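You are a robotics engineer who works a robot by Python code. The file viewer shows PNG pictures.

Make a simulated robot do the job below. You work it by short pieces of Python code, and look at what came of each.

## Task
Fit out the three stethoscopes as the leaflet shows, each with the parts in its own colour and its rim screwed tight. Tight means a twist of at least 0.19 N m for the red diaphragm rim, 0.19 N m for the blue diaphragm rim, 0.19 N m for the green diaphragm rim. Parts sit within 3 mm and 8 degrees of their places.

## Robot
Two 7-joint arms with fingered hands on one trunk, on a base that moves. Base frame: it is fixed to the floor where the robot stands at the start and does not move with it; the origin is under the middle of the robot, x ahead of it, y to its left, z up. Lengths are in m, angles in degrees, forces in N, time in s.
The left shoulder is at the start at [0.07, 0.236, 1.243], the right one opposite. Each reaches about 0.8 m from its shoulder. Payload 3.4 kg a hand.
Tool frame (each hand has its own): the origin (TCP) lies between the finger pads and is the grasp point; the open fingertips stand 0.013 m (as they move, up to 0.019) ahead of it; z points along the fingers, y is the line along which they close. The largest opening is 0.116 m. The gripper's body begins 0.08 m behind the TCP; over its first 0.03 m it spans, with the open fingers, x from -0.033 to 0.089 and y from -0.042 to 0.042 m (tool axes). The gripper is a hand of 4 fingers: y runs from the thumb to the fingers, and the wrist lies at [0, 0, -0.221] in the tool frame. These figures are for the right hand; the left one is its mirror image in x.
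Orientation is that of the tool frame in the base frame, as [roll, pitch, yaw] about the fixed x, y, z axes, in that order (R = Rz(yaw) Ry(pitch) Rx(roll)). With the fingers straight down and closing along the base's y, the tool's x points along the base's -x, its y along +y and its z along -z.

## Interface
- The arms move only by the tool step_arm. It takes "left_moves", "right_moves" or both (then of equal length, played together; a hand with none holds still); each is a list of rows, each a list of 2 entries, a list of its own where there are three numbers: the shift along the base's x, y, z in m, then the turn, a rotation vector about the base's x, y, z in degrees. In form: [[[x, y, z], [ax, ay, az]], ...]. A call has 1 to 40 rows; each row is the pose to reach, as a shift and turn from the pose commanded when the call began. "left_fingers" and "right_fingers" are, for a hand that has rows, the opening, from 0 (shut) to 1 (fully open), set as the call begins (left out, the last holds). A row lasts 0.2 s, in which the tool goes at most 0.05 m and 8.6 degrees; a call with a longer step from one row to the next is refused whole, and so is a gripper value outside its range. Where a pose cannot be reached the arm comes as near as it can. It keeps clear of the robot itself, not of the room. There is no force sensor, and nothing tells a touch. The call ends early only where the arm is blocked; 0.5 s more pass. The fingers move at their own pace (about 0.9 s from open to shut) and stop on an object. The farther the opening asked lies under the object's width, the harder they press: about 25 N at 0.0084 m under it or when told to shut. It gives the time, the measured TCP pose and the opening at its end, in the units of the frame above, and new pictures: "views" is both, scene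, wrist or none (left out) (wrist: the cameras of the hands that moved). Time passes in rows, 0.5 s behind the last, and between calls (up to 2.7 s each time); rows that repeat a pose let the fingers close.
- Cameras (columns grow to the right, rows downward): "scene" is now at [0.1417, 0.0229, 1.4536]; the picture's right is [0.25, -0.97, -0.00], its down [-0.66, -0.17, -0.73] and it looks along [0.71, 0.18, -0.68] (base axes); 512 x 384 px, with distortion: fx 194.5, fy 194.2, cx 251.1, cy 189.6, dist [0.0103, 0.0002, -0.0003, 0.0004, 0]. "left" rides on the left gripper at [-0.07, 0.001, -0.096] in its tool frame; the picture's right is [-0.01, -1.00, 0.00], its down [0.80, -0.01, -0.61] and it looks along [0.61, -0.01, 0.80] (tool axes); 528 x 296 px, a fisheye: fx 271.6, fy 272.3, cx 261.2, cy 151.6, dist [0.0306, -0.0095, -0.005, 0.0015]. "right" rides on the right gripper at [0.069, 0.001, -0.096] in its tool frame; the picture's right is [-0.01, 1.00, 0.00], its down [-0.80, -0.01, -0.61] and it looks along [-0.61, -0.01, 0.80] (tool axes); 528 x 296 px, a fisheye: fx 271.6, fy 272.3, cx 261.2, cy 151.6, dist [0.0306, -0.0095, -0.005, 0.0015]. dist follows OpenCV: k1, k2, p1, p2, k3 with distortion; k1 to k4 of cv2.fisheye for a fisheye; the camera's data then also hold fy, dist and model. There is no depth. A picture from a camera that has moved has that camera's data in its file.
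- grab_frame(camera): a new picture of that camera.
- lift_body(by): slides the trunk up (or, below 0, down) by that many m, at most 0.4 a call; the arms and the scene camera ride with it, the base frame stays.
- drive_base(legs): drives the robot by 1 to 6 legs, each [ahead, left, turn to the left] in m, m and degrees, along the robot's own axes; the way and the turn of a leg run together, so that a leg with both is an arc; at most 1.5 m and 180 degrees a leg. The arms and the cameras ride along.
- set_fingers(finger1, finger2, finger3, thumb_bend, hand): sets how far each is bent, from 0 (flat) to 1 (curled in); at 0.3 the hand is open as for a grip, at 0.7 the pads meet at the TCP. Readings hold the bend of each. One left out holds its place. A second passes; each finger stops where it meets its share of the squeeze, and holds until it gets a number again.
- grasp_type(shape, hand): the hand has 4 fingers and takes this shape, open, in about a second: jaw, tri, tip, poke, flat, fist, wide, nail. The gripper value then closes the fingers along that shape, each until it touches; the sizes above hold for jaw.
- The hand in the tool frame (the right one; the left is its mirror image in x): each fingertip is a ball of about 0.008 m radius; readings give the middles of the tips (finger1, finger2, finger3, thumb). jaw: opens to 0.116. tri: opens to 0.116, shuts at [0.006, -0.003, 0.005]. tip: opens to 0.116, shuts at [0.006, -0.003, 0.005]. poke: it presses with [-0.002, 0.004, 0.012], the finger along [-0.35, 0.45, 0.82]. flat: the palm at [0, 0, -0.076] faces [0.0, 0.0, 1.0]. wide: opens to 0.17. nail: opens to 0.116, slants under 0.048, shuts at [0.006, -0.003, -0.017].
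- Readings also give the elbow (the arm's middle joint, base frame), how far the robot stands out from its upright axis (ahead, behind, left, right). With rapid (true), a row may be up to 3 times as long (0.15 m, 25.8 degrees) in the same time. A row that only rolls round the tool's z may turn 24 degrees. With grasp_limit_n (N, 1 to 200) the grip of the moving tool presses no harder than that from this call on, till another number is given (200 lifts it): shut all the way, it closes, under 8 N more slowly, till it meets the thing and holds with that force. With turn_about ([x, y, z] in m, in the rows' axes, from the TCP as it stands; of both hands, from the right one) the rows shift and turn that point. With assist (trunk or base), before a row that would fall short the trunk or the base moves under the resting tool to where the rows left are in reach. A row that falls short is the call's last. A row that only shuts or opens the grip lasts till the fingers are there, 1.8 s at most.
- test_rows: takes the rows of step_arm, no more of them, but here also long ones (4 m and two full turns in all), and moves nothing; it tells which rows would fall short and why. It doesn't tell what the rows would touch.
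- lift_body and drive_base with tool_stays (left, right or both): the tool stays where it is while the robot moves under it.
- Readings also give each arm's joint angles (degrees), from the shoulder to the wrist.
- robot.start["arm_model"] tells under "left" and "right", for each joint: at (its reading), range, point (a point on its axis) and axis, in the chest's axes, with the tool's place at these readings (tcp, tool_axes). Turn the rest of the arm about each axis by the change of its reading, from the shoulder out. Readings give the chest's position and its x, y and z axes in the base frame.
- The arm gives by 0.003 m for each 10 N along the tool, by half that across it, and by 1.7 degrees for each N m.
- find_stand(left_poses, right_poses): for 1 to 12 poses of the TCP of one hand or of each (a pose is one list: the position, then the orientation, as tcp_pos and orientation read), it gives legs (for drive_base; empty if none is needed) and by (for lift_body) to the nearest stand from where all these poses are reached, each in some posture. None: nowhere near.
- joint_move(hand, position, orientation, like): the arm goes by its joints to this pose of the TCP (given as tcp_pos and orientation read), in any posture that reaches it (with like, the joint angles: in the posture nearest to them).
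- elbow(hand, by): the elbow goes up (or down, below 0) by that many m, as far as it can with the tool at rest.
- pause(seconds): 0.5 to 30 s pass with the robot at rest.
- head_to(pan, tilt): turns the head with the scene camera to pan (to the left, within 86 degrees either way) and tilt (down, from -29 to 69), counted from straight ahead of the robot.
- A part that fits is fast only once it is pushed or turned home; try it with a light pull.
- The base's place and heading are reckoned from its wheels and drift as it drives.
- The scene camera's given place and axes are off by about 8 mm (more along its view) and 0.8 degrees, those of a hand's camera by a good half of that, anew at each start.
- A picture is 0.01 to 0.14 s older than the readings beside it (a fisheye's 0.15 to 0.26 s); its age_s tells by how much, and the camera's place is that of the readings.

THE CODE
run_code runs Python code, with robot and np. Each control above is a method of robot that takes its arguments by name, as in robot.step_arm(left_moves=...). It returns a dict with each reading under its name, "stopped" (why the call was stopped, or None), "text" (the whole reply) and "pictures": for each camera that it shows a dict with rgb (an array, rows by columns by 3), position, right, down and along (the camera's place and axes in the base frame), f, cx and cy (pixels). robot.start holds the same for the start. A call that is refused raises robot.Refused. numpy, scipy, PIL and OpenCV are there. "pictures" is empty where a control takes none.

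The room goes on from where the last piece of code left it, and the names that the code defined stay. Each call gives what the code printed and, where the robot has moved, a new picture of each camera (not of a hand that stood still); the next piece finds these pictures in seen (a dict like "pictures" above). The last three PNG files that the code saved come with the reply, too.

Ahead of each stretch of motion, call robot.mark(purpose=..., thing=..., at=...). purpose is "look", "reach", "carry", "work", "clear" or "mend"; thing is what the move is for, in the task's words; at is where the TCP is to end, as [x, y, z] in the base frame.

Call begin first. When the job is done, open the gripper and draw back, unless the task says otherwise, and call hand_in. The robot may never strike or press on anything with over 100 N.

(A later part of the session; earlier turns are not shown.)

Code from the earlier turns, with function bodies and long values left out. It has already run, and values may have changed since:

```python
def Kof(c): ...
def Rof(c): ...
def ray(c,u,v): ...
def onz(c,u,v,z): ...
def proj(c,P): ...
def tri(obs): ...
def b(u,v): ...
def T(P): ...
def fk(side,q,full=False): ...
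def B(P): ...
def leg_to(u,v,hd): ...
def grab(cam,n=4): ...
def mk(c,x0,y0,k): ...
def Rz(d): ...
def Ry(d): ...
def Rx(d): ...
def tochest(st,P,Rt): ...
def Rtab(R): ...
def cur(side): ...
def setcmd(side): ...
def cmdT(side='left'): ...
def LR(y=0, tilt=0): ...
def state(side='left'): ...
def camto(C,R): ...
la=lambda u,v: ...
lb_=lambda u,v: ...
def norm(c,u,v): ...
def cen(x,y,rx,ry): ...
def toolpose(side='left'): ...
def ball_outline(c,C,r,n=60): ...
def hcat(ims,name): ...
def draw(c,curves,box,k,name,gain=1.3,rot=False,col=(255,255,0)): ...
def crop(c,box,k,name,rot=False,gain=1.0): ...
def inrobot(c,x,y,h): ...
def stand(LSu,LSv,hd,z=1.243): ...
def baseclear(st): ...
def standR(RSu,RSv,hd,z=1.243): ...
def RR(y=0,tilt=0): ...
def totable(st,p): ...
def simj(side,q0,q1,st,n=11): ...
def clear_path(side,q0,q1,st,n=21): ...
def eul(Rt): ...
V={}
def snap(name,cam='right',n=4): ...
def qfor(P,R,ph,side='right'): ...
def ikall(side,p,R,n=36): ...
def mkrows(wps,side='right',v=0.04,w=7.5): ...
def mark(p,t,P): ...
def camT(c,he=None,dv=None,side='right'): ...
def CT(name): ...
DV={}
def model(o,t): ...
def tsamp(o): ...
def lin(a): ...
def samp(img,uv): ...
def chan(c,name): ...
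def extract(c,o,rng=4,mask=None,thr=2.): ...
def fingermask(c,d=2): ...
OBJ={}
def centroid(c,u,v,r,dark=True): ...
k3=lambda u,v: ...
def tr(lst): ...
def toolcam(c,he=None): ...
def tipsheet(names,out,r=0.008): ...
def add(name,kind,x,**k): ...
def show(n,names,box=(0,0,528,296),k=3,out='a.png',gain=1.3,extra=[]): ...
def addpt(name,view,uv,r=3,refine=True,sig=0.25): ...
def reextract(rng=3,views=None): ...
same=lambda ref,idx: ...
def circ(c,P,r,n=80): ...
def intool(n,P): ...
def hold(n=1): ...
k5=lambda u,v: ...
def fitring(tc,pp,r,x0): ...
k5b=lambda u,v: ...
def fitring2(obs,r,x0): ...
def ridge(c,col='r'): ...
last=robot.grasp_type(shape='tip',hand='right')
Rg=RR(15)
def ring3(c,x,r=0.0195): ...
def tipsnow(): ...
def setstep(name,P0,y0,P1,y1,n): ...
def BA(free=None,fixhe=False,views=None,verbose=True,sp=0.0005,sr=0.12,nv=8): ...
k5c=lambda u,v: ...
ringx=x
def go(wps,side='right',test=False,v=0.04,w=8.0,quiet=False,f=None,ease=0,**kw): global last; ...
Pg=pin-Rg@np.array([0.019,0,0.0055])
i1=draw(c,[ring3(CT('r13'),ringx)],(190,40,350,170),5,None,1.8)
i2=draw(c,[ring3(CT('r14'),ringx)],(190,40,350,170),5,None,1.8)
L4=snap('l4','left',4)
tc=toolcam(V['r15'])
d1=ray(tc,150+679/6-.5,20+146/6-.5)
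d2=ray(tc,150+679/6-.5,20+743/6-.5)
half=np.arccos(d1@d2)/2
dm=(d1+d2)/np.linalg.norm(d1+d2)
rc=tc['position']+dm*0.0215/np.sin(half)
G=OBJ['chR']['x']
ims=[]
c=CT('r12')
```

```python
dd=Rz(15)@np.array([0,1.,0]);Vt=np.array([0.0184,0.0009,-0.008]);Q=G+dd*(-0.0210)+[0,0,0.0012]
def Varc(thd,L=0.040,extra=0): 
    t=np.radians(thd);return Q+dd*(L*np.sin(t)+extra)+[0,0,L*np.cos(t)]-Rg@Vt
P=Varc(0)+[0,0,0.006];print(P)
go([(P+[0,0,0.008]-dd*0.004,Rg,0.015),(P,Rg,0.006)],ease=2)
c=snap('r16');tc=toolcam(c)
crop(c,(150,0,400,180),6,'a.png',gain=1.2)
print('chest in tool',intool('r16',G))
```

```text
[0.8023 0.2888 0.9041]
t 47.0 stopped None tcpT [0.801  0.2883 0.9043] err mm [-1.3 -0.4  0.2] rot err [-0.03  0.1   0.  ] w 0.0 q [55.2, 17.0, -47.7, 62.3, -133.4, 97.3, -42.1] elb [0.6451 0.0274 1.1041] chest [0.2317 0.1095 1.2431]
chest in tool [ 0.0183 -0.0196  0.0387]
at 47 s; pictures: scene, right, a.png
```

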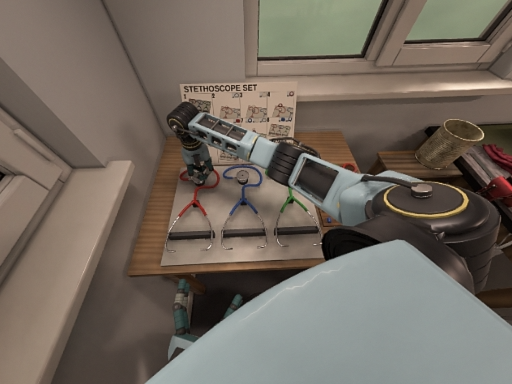

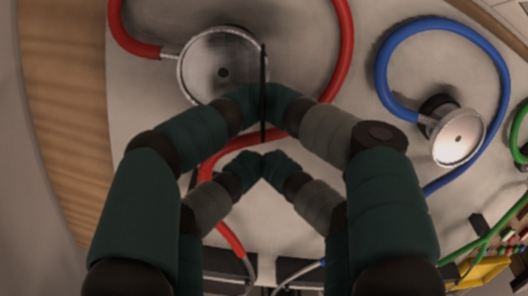

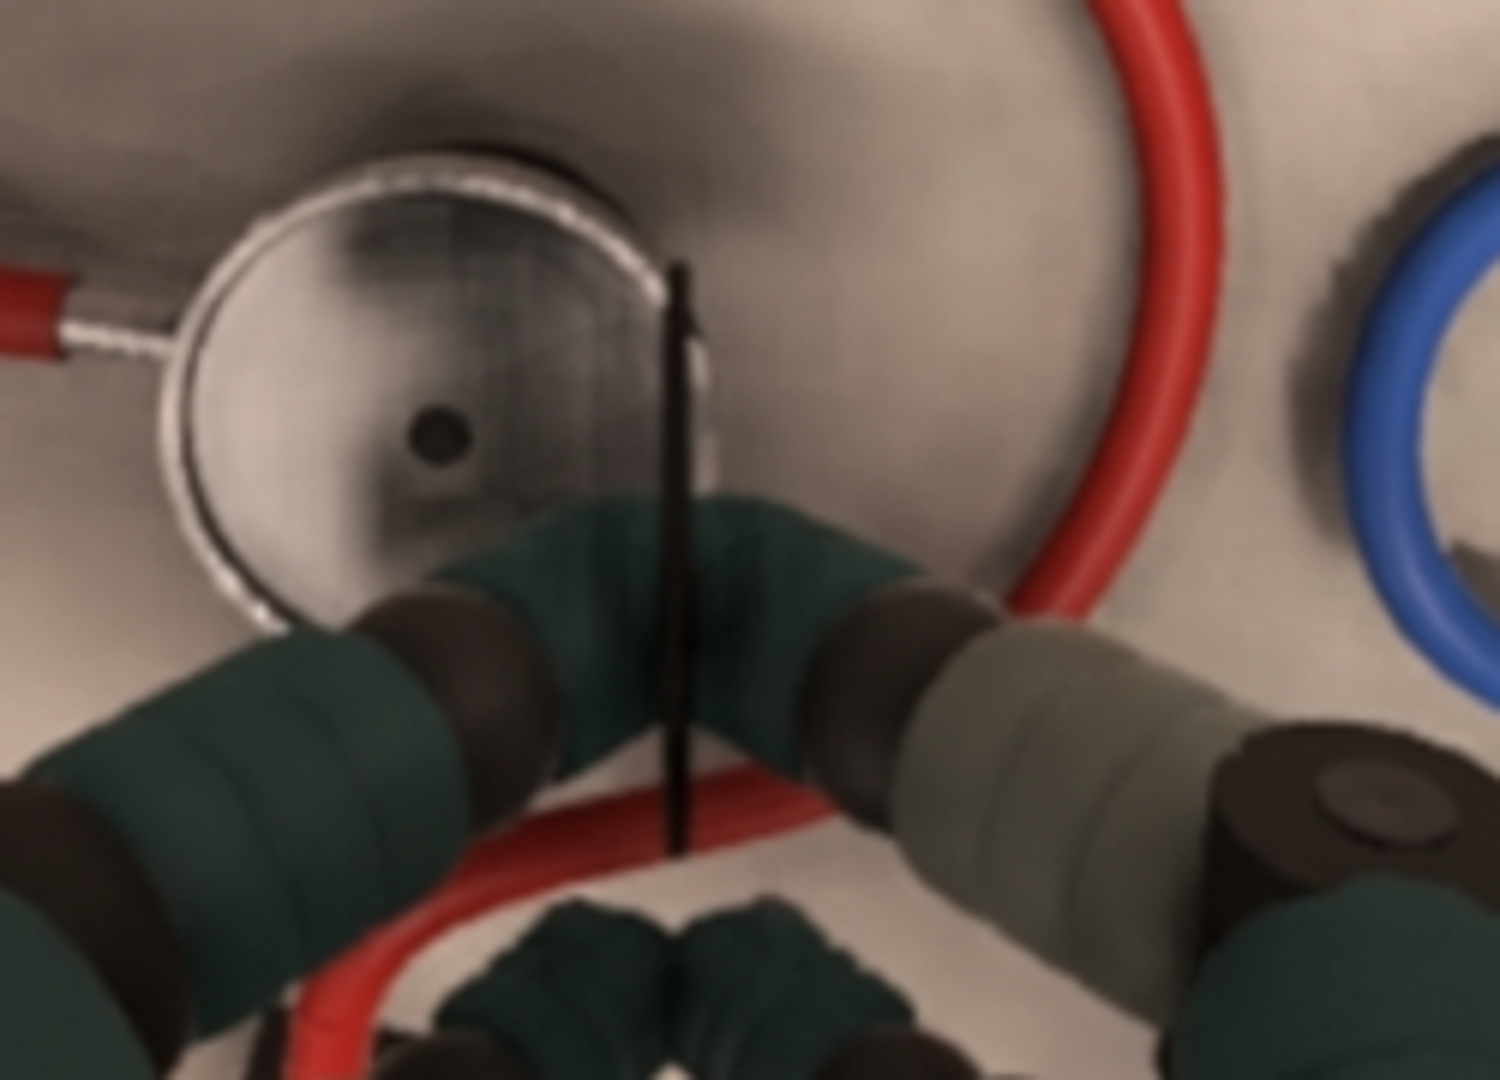

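```python
print(centroid(V['r16'],223,72.3,6),proj(CT('r16'),G))
wp=[(Varc(0)-[0,0,0.0005],Rg,0.0035)]+[(Varc(t,0.0395)-[0,0,0.0006],Rg,0.01) for t in (5,12,20,28,36,44,51)]
print(wp[-1][0])
go(wp,ease=1)
c=snap('r17');crop(c,(150,10,400,190),6,'a.png',gain=1.5)
print('chest in tool',intool('r17',G))
L4=snap('l5','left',4);crop(L4,(120,0,240,70),10,'b.png',gain=1.5)
```

```text
(np.float64(223.09203543520957), np.float64(72.25650829468054)) [[222.7093  73.0804]]
[0.7943 0.3184 0.8823]
t 49.3 stopped None tcpT [0.7942 0.3176 0.8816] err mm [-0.1 -0.9 -0.7] rot err [-0.15  0.17  0.  ] w 0.0 q [57.2, 10.7, -50.1, 52.6, -134.8, 92.6, -42.5] elb [0.633  0.0571 1.1123] chest [0.2316 0.1097 1.2431]
chest in tool [0.0179 0.01   0.0174]
at 49 s; pictures: scene, right, a.png, b.png
```

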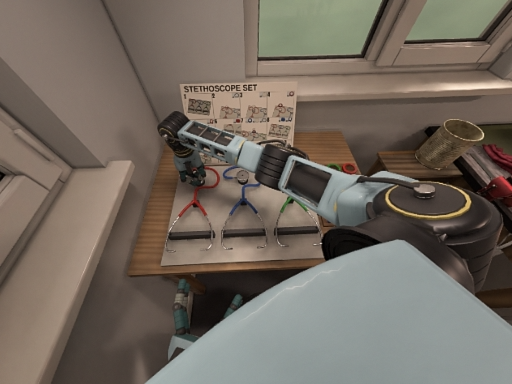

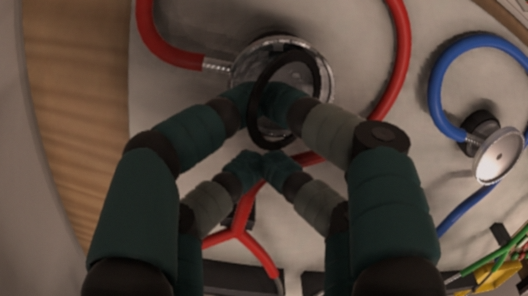

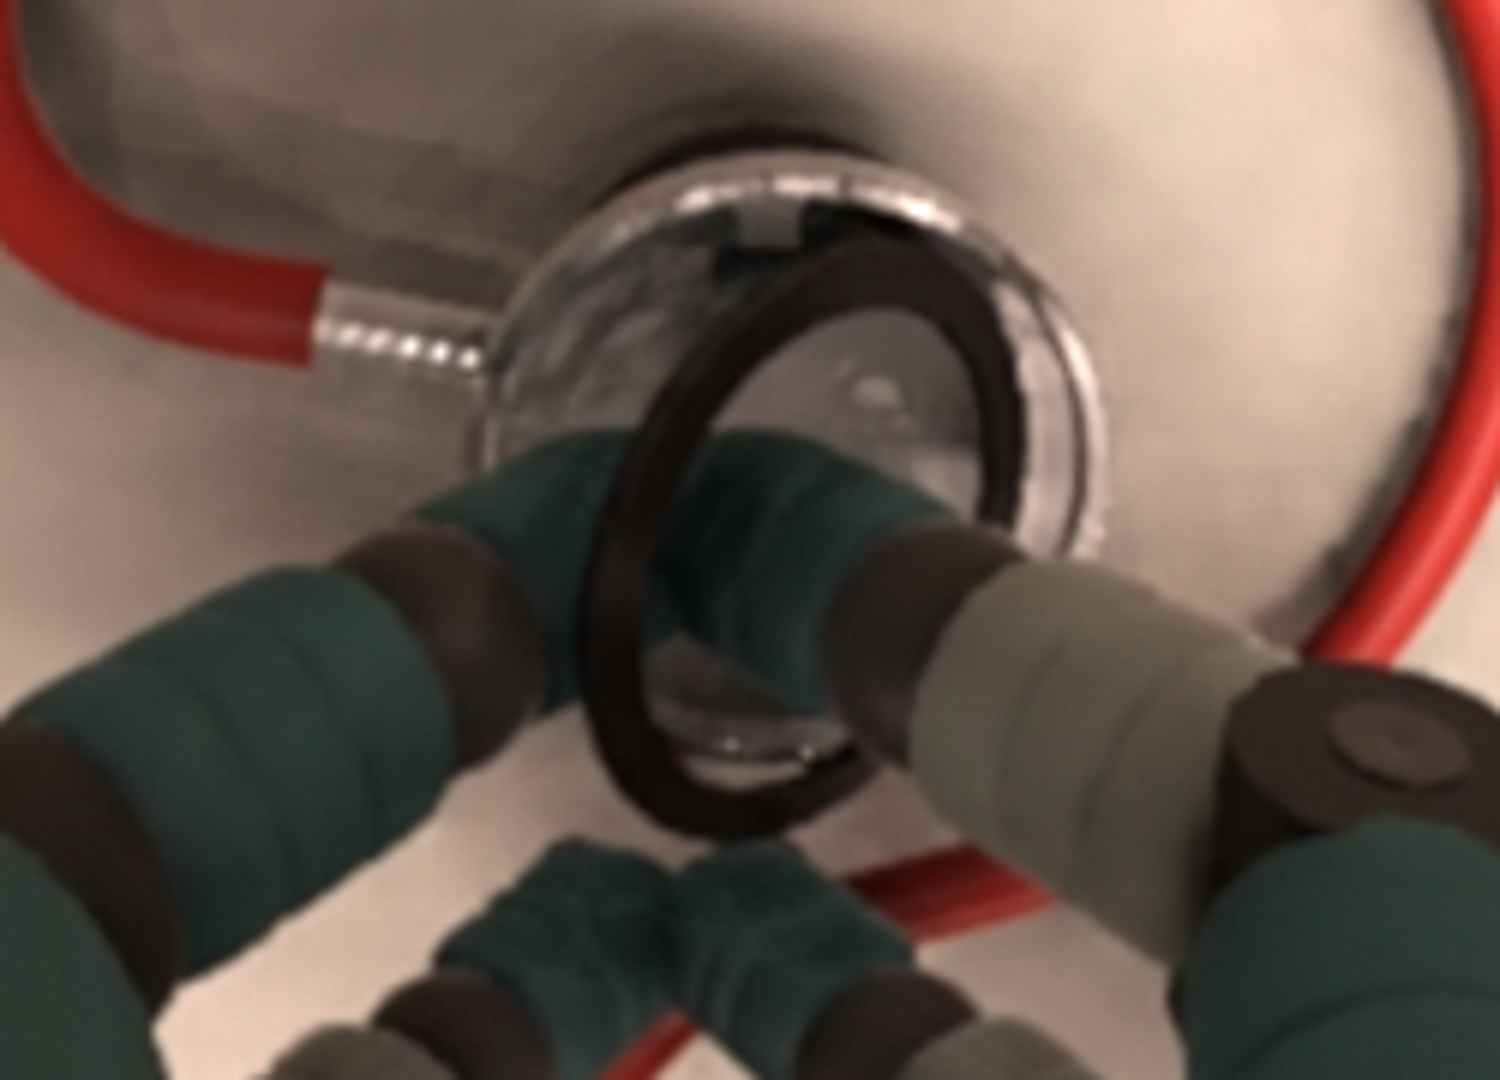

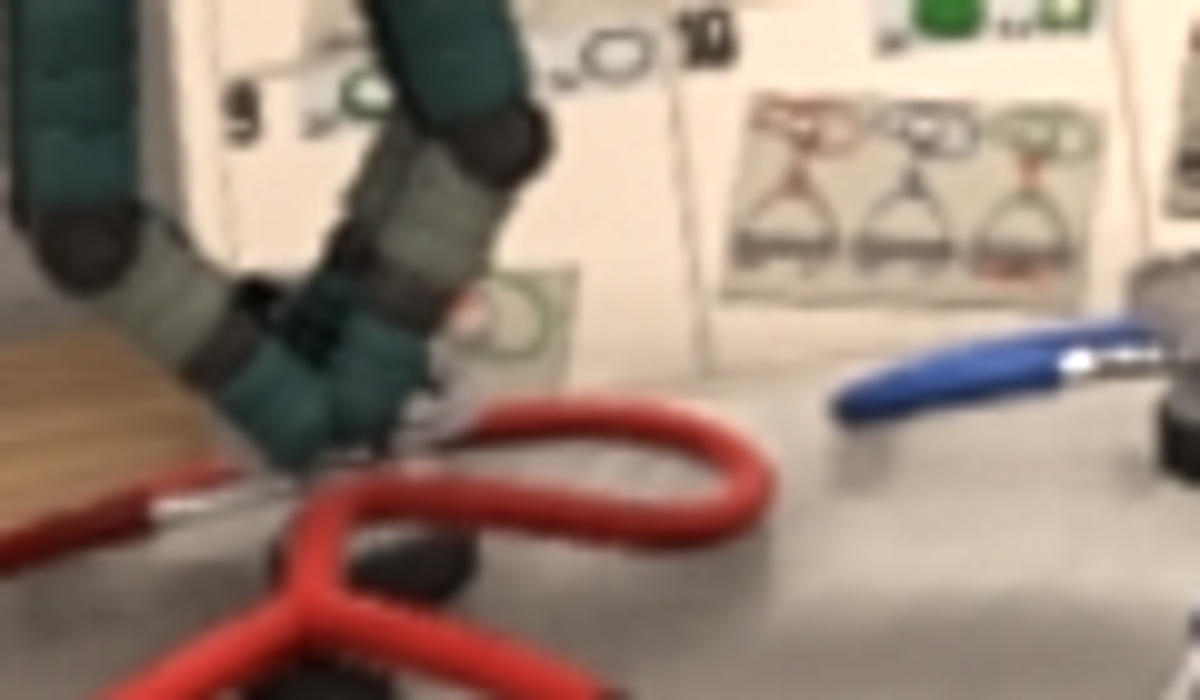

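```python
P=cmdT('right')[0]
go([(P-dd*0.005,Rg,0.002)],ease=1)
c=snap('r18');crop(c,(150,10,400,190),6,'a.png',gain=1.5)
k6=lambda u,v:(150+(u+.5)/6-.5,10+(v+.5)/6-.5)
pd=np.array([k6(*p) for p in [(885,275),(960,305),(1000,400),(1002,490),(830,790),(740,815),(660,780),(613,670),(620,540),(670,420),(750,330),(820,288)]])
x,e=fitring2([(CT('r17'),pd)],0.0195,np.r_[G+[0,0,0.014],0.7,0.2]);print(x[:3]-G,np.degrees(x[3:]),e)
```

```text
t 50.2 stopped None tcpT [0.7959 0.3135 0.8818] err mm [ 0.3 -0.1 -0.5] rot err [-0.03  0.1   0.  ] w 0.0 q [56.8, 11.5, -50.0, 53.7, -134.6, 92.8, -42.6] elb [0.6392 0.0548 1.1092] chest [0.2316 0.1096 1.2431]
[ 0.0008 -0.0011  0.0139] [39.3825 12.0718] 0.3980478944760228
at 50 s; pictures: scene, right, a.png
```

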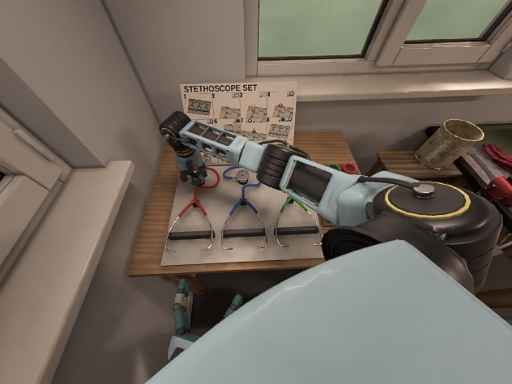

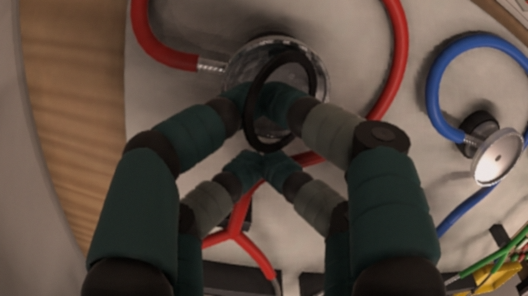

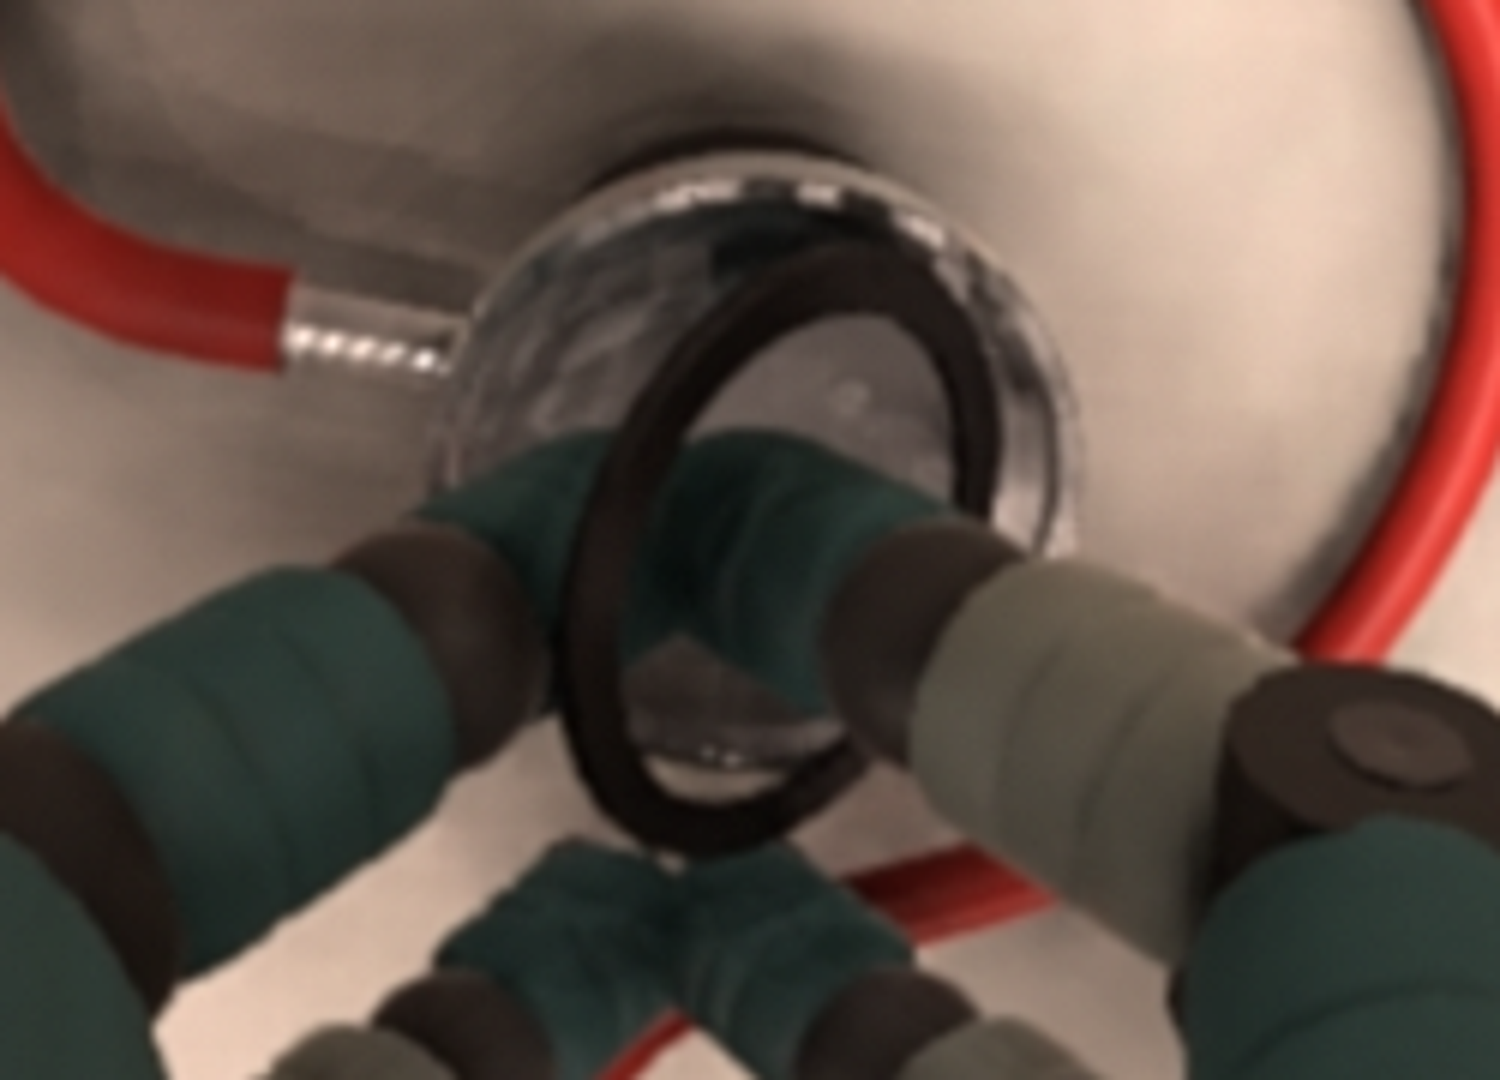

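```python
P=cmdT('right')[0]
go([(P+dd*0.0135+[0,0,0.0005],Rg,0.0045)],ease=1,f=0.015/0.116)
c=snap('r19');crop(c,(150,10,400,190),6,'a.png',gain=1.5)
print(last['right_fingertips'],intool('r19',G))
```

```text
t 51.7 stopped None tcpT [0.791  0.3259 0.8818] err mm [-1.1 -0.7 -1. ] rot err [-0.03  0.1   0.  ] w 0.0138 q [58.2, 8.9, -50.6, 50.1, -134.8, 91.8, -42.6] elb [0.6306 0.0662 1.1155] chest [0.2318 0.1094 1.2431]
[[0.0189, 0.0158, 0.0047], [-0.0194, 0.0141, 0.0052], [-0.0193, -0.0155, 0.0049], [0.0194, -0.016, 0.0052]] [0.0186 0.0189 0.0163]
at 52 s; pictures: scene, right, a.png
```

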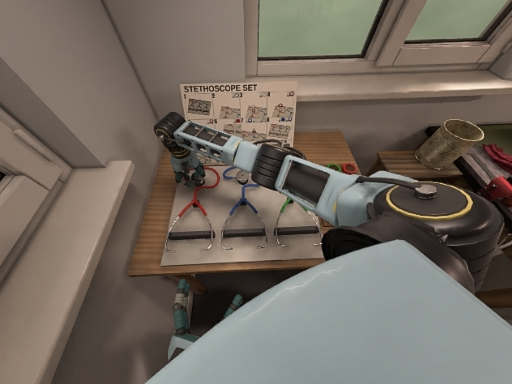

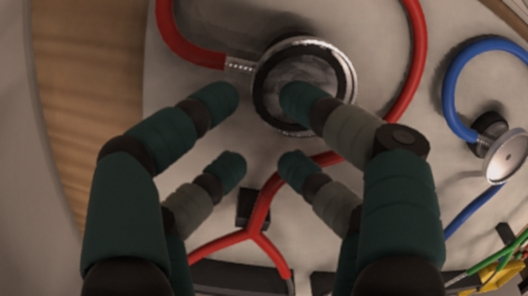

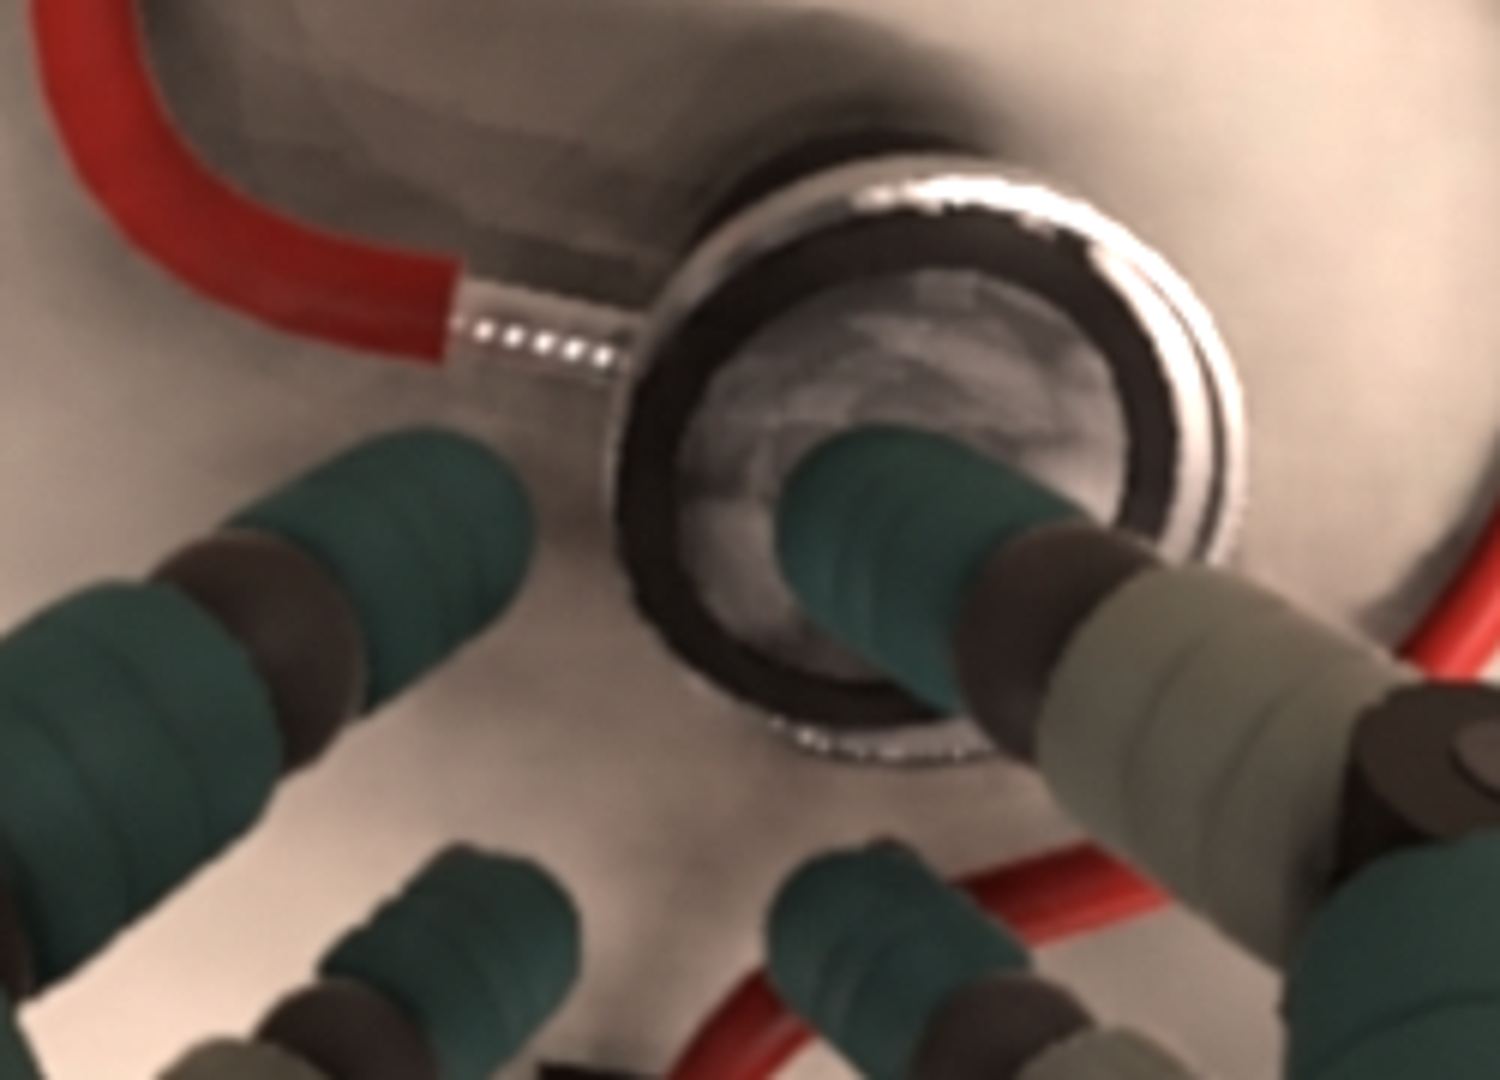

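```python
P=cmdT('right')[0]
go([(P-dd*0.002-[0,0,0.0013],Rg,0.003),(P-dd*0.0072-[0,0,0.0013],Rg,0.002)],ease=1)
c=snap('r20');crop(c,(150,10,400,190),6,'a.png',gain=1.5)
print(last['right_fingertips'],intool('r20',G))
```

```text
t 52.9 stopped None tcpT [0.7939 0.3199 0.8803] err mm [-0.1  0.2 -1.2] rot err [-0.03  0.1   0.  ] w 0.0137 q [57.5, 10.3, -50.5, 51.8, -134.5, 92.1, -42.6] elb [0.6329 0.0592 1.113 ] chest [0.2317 0.1096 1.2431]
[[0.0189, 0.0158, 0.0047], [-0.0194, 0.0141, 0.0052], [-0.0193, -0.0155, 0.0049], [0.0194, -0.016, 0.0052]] [0.0173 0.0113 0.0155]
at 53 s; pictures: scene, right, a.png
```

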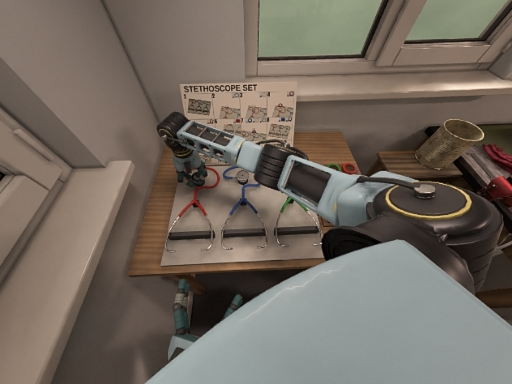

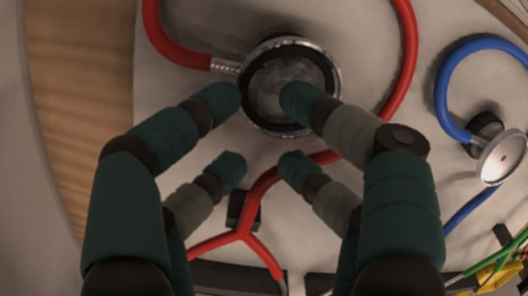

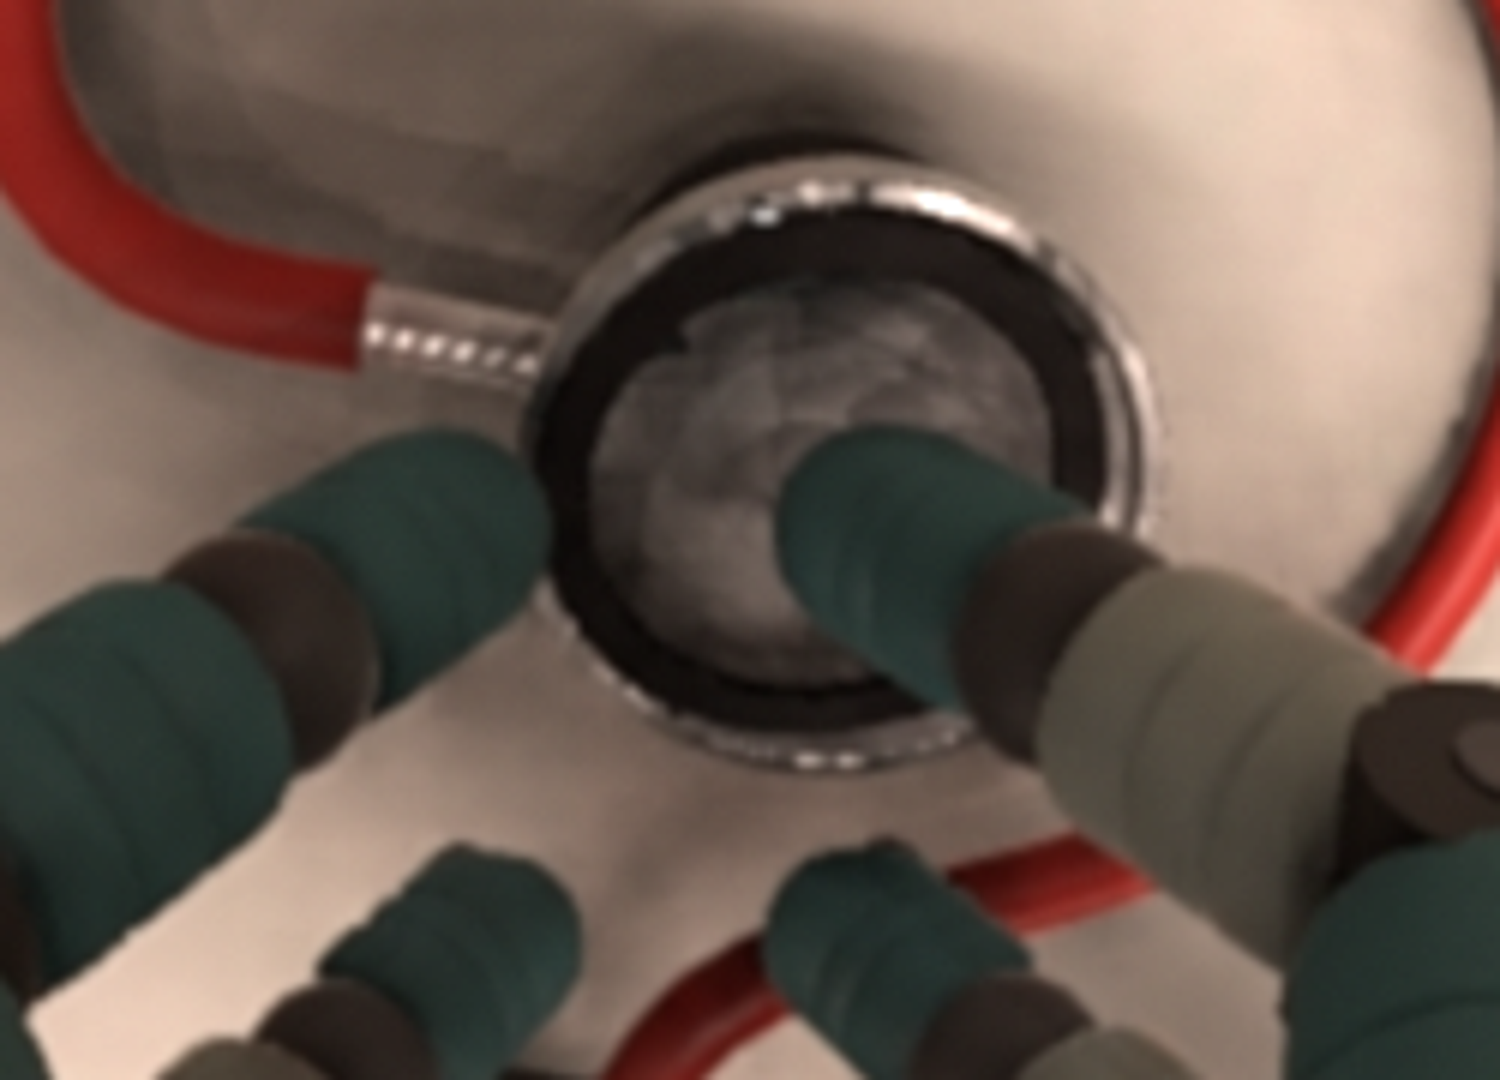

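```python
c=V['r20'];tc=toolcam(c);Gt=np.array([0.0173,0.0113,0.0155])
def tcirc(P,r,t0=0,t1=360): 
    t=np.radians(np.linspace(t0,t1,90));return proj(tc,np.stack([P[0]+r*np.cos(t),P[1]+r*np.sin(t),P[2]+0*t],1))
i1=draw(c,[],(228,28,352,146),7,None,2.6)
Gt=np.array([0.0175,0.0119,0.0155])
i2=draw(c,[tcirc(Gt-[0,0,0.003],0.0245),tcirc(Gt-[0,0,0.0018],0.0175)],(228,28,352,146),7,None,2.6)
hcat([i1,i2],'a.png')
L4=snap('l6','left',4);crop(L4,(135,20,195,60),20,'b.png',gain=1.5)
```

```text
at 53 s; pictures: a.png, b.png
```

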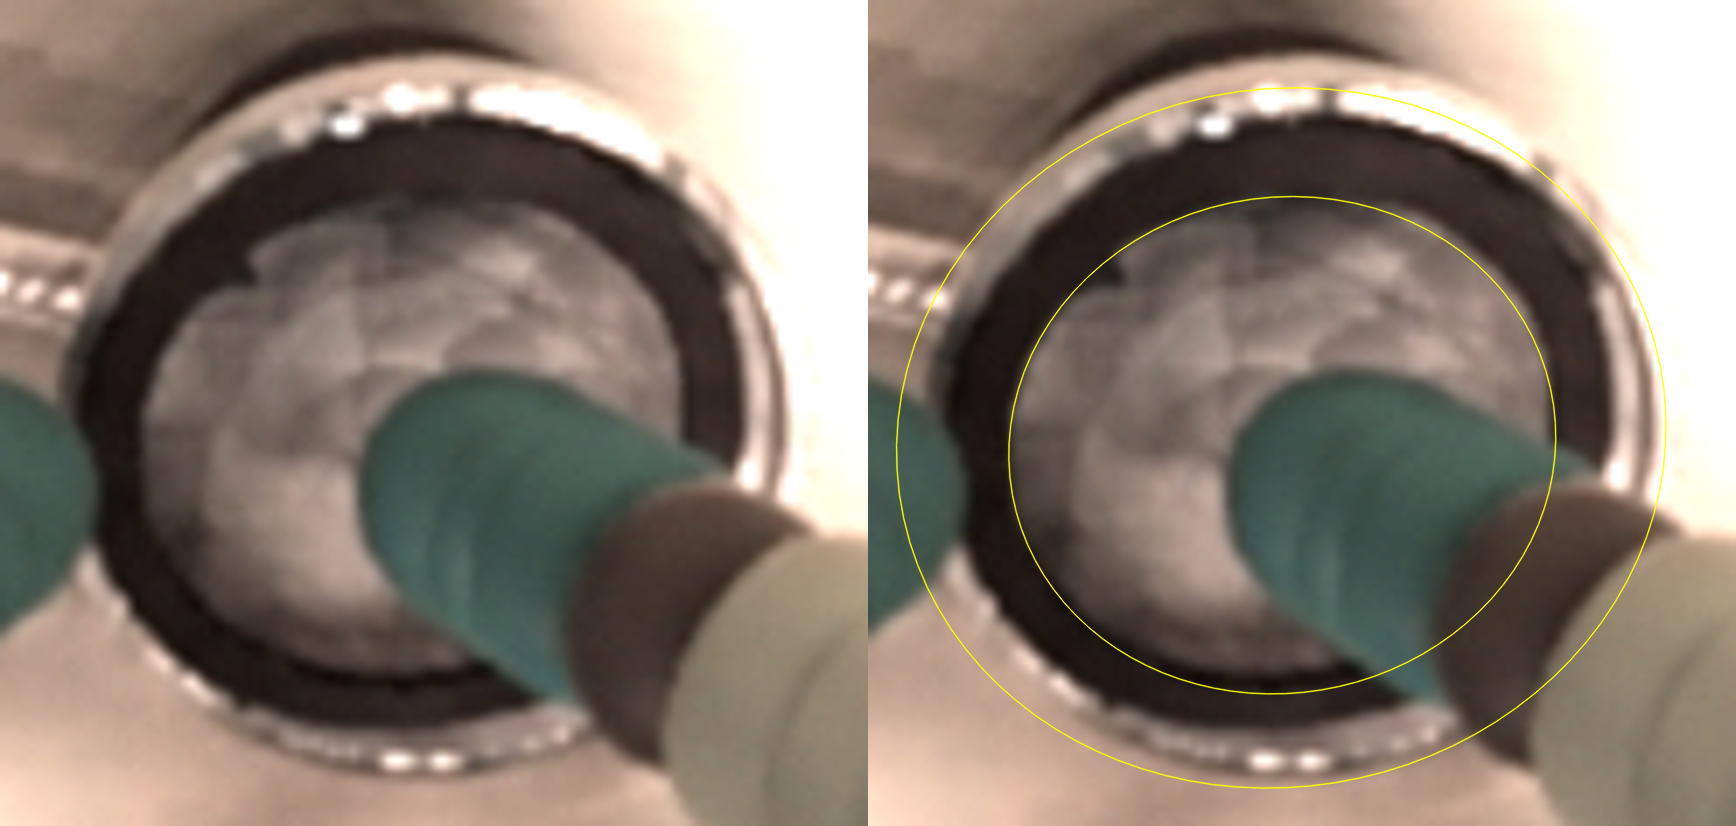

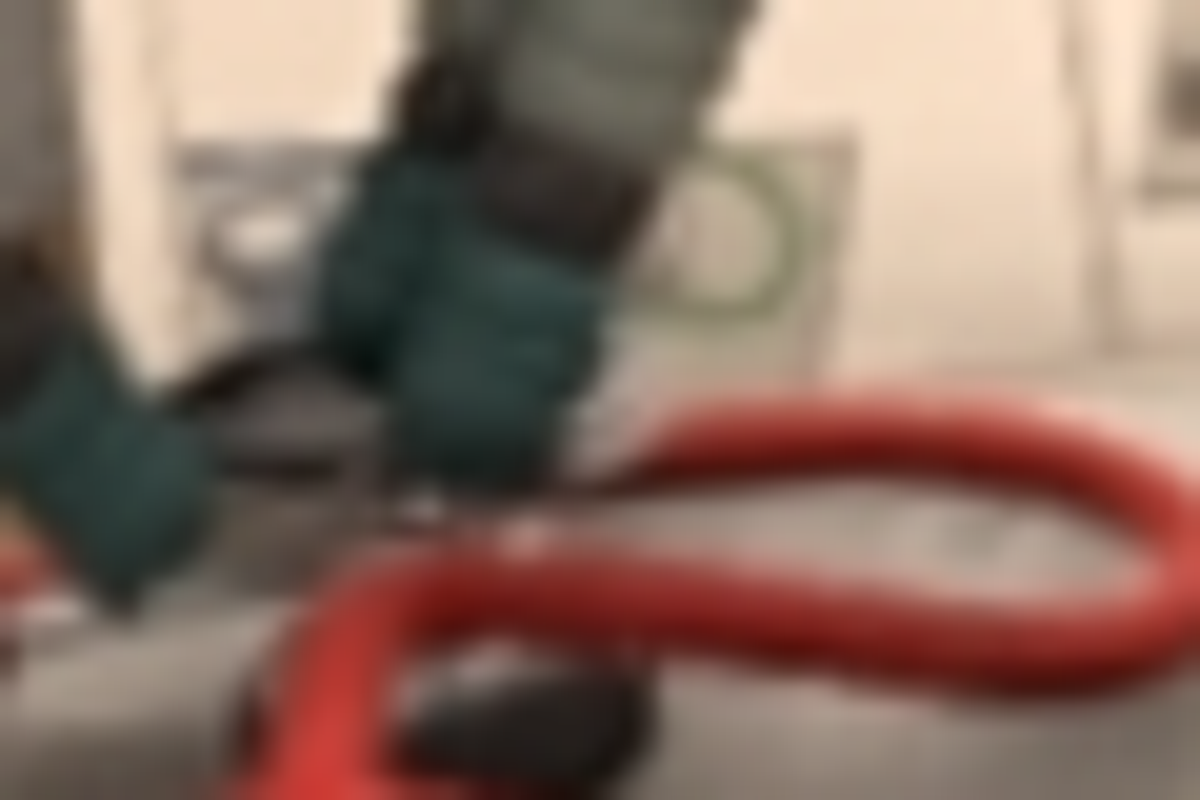

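```python
P=cmdT('right')[0]
go([(P-dd*0.0015+[0,0,0.0003],Rg,0.0008),(P+[0.008,-0.008,0.028],RR(10),0.012)],ease=2)
c=snap('r21');crop(c,(200,10,360,150),8,'a.png',gain=1.6)
```

```text
t 54.4 stopped None tcpT [0.801  0.3112 0.9088] err mm [-1.  -0.4 -0.7] rot err [ 0.06  0.21 -0.  ] w 0.0137 q [58.7, 12.6, -49.0, 55.5, -133.6, 96.0, -37.6] elb [0.6427 0.0525 1.1158] chest [0.2317 0.1096 1.2431]
at 54 s; pictures: scene, right, a.png
```

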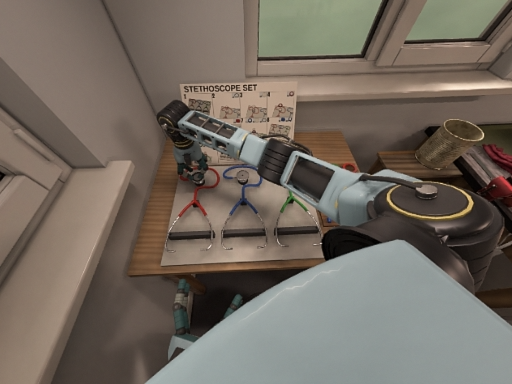

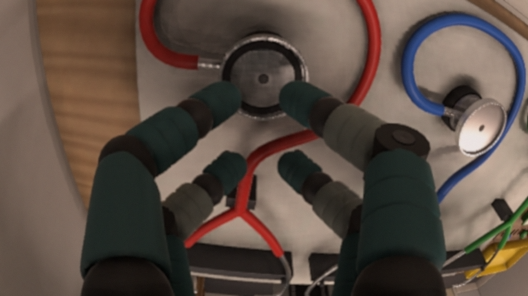

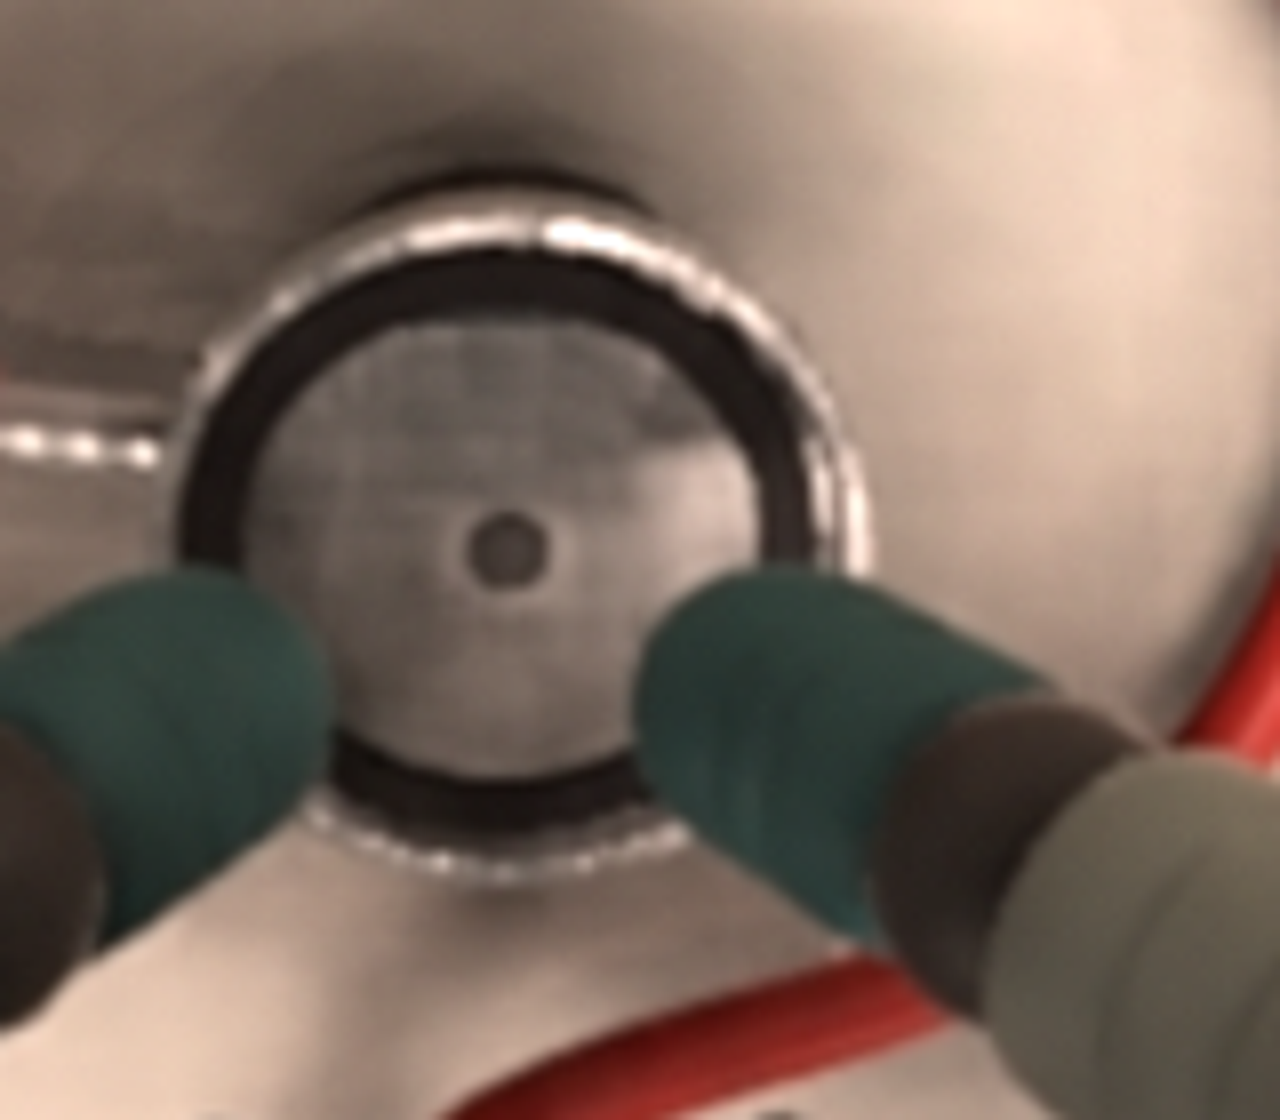

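```python
L4=snap('l7','left',6)
hcat([crop(V['l0'],(135,20,190,55),14,None,gain=1.5),crop(L4,(135,20,190,55),14,None,gain=1.5)],'a.png')
print('board FL',tr([('r1',k3(1045,160)),('r2',k3(878,538)),('r3',k3(675,662))]))
print('rail end',tr([('r2',k3(955,437)),('r3',k3(828,608))]),tr([('r2',k3(995,414)),('r3',k3(880,607))]))
print('tipR0',tr([('r2',k3(986,341)),('r3',k3(934,545)),('r4',k5(946,838))]))
print('tipB1',tr([('r1',k3(1000,117)),('r2',k3(906,504)),('r3',k3(740,648))]))
print('tipG1',tr([('r2',k3(1077,401)),('r3',k3(968,636))]))
print('tag foot',tr([('r3',(215+228/6-.5,50+622/6-.5)),('r4',k5(612,692))]))
crop(V['r2'],(130,0,290,120),9,'b.png',gain=1.5)
```

```text
board FL (array([ 0.6116, -0.1249,  0.8237]), [[-0.3, -0.1], [0.2, 1.1], [0.2, -0.9]])
rail end (array([ 0.6382, -0.1702,  0.8273]), [[0.0, -0.0], [-0.0, 0.0]]) (array([ 0.638 , -0.1848,  0.8271]), [[-0.0, 0.2], [0.1, -0.1]])
tipR0 (array([ 0.6668, -0.1958,  0.8329]), [[0.1, -0.2], [-0.0, -0.0], [-0.2, 0.2]])
tipB1 (array([ 0.6286, -0.1453,  0.8332]), [[-0.1, -0.2], [0.1, -0.1], [-0.4, 0.1]])
tipG1 (array([ 0.6322, -0.2092,  0.834 ]), [[-0.0, 0.1], [0.1, -0.1]])
tag foot (array([ 0.6891, -0.1531,  0.8262]), [[0.1, 0.0], [-0.2, -0.0]])
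at 54 s; pictures: a.png, b.png
```

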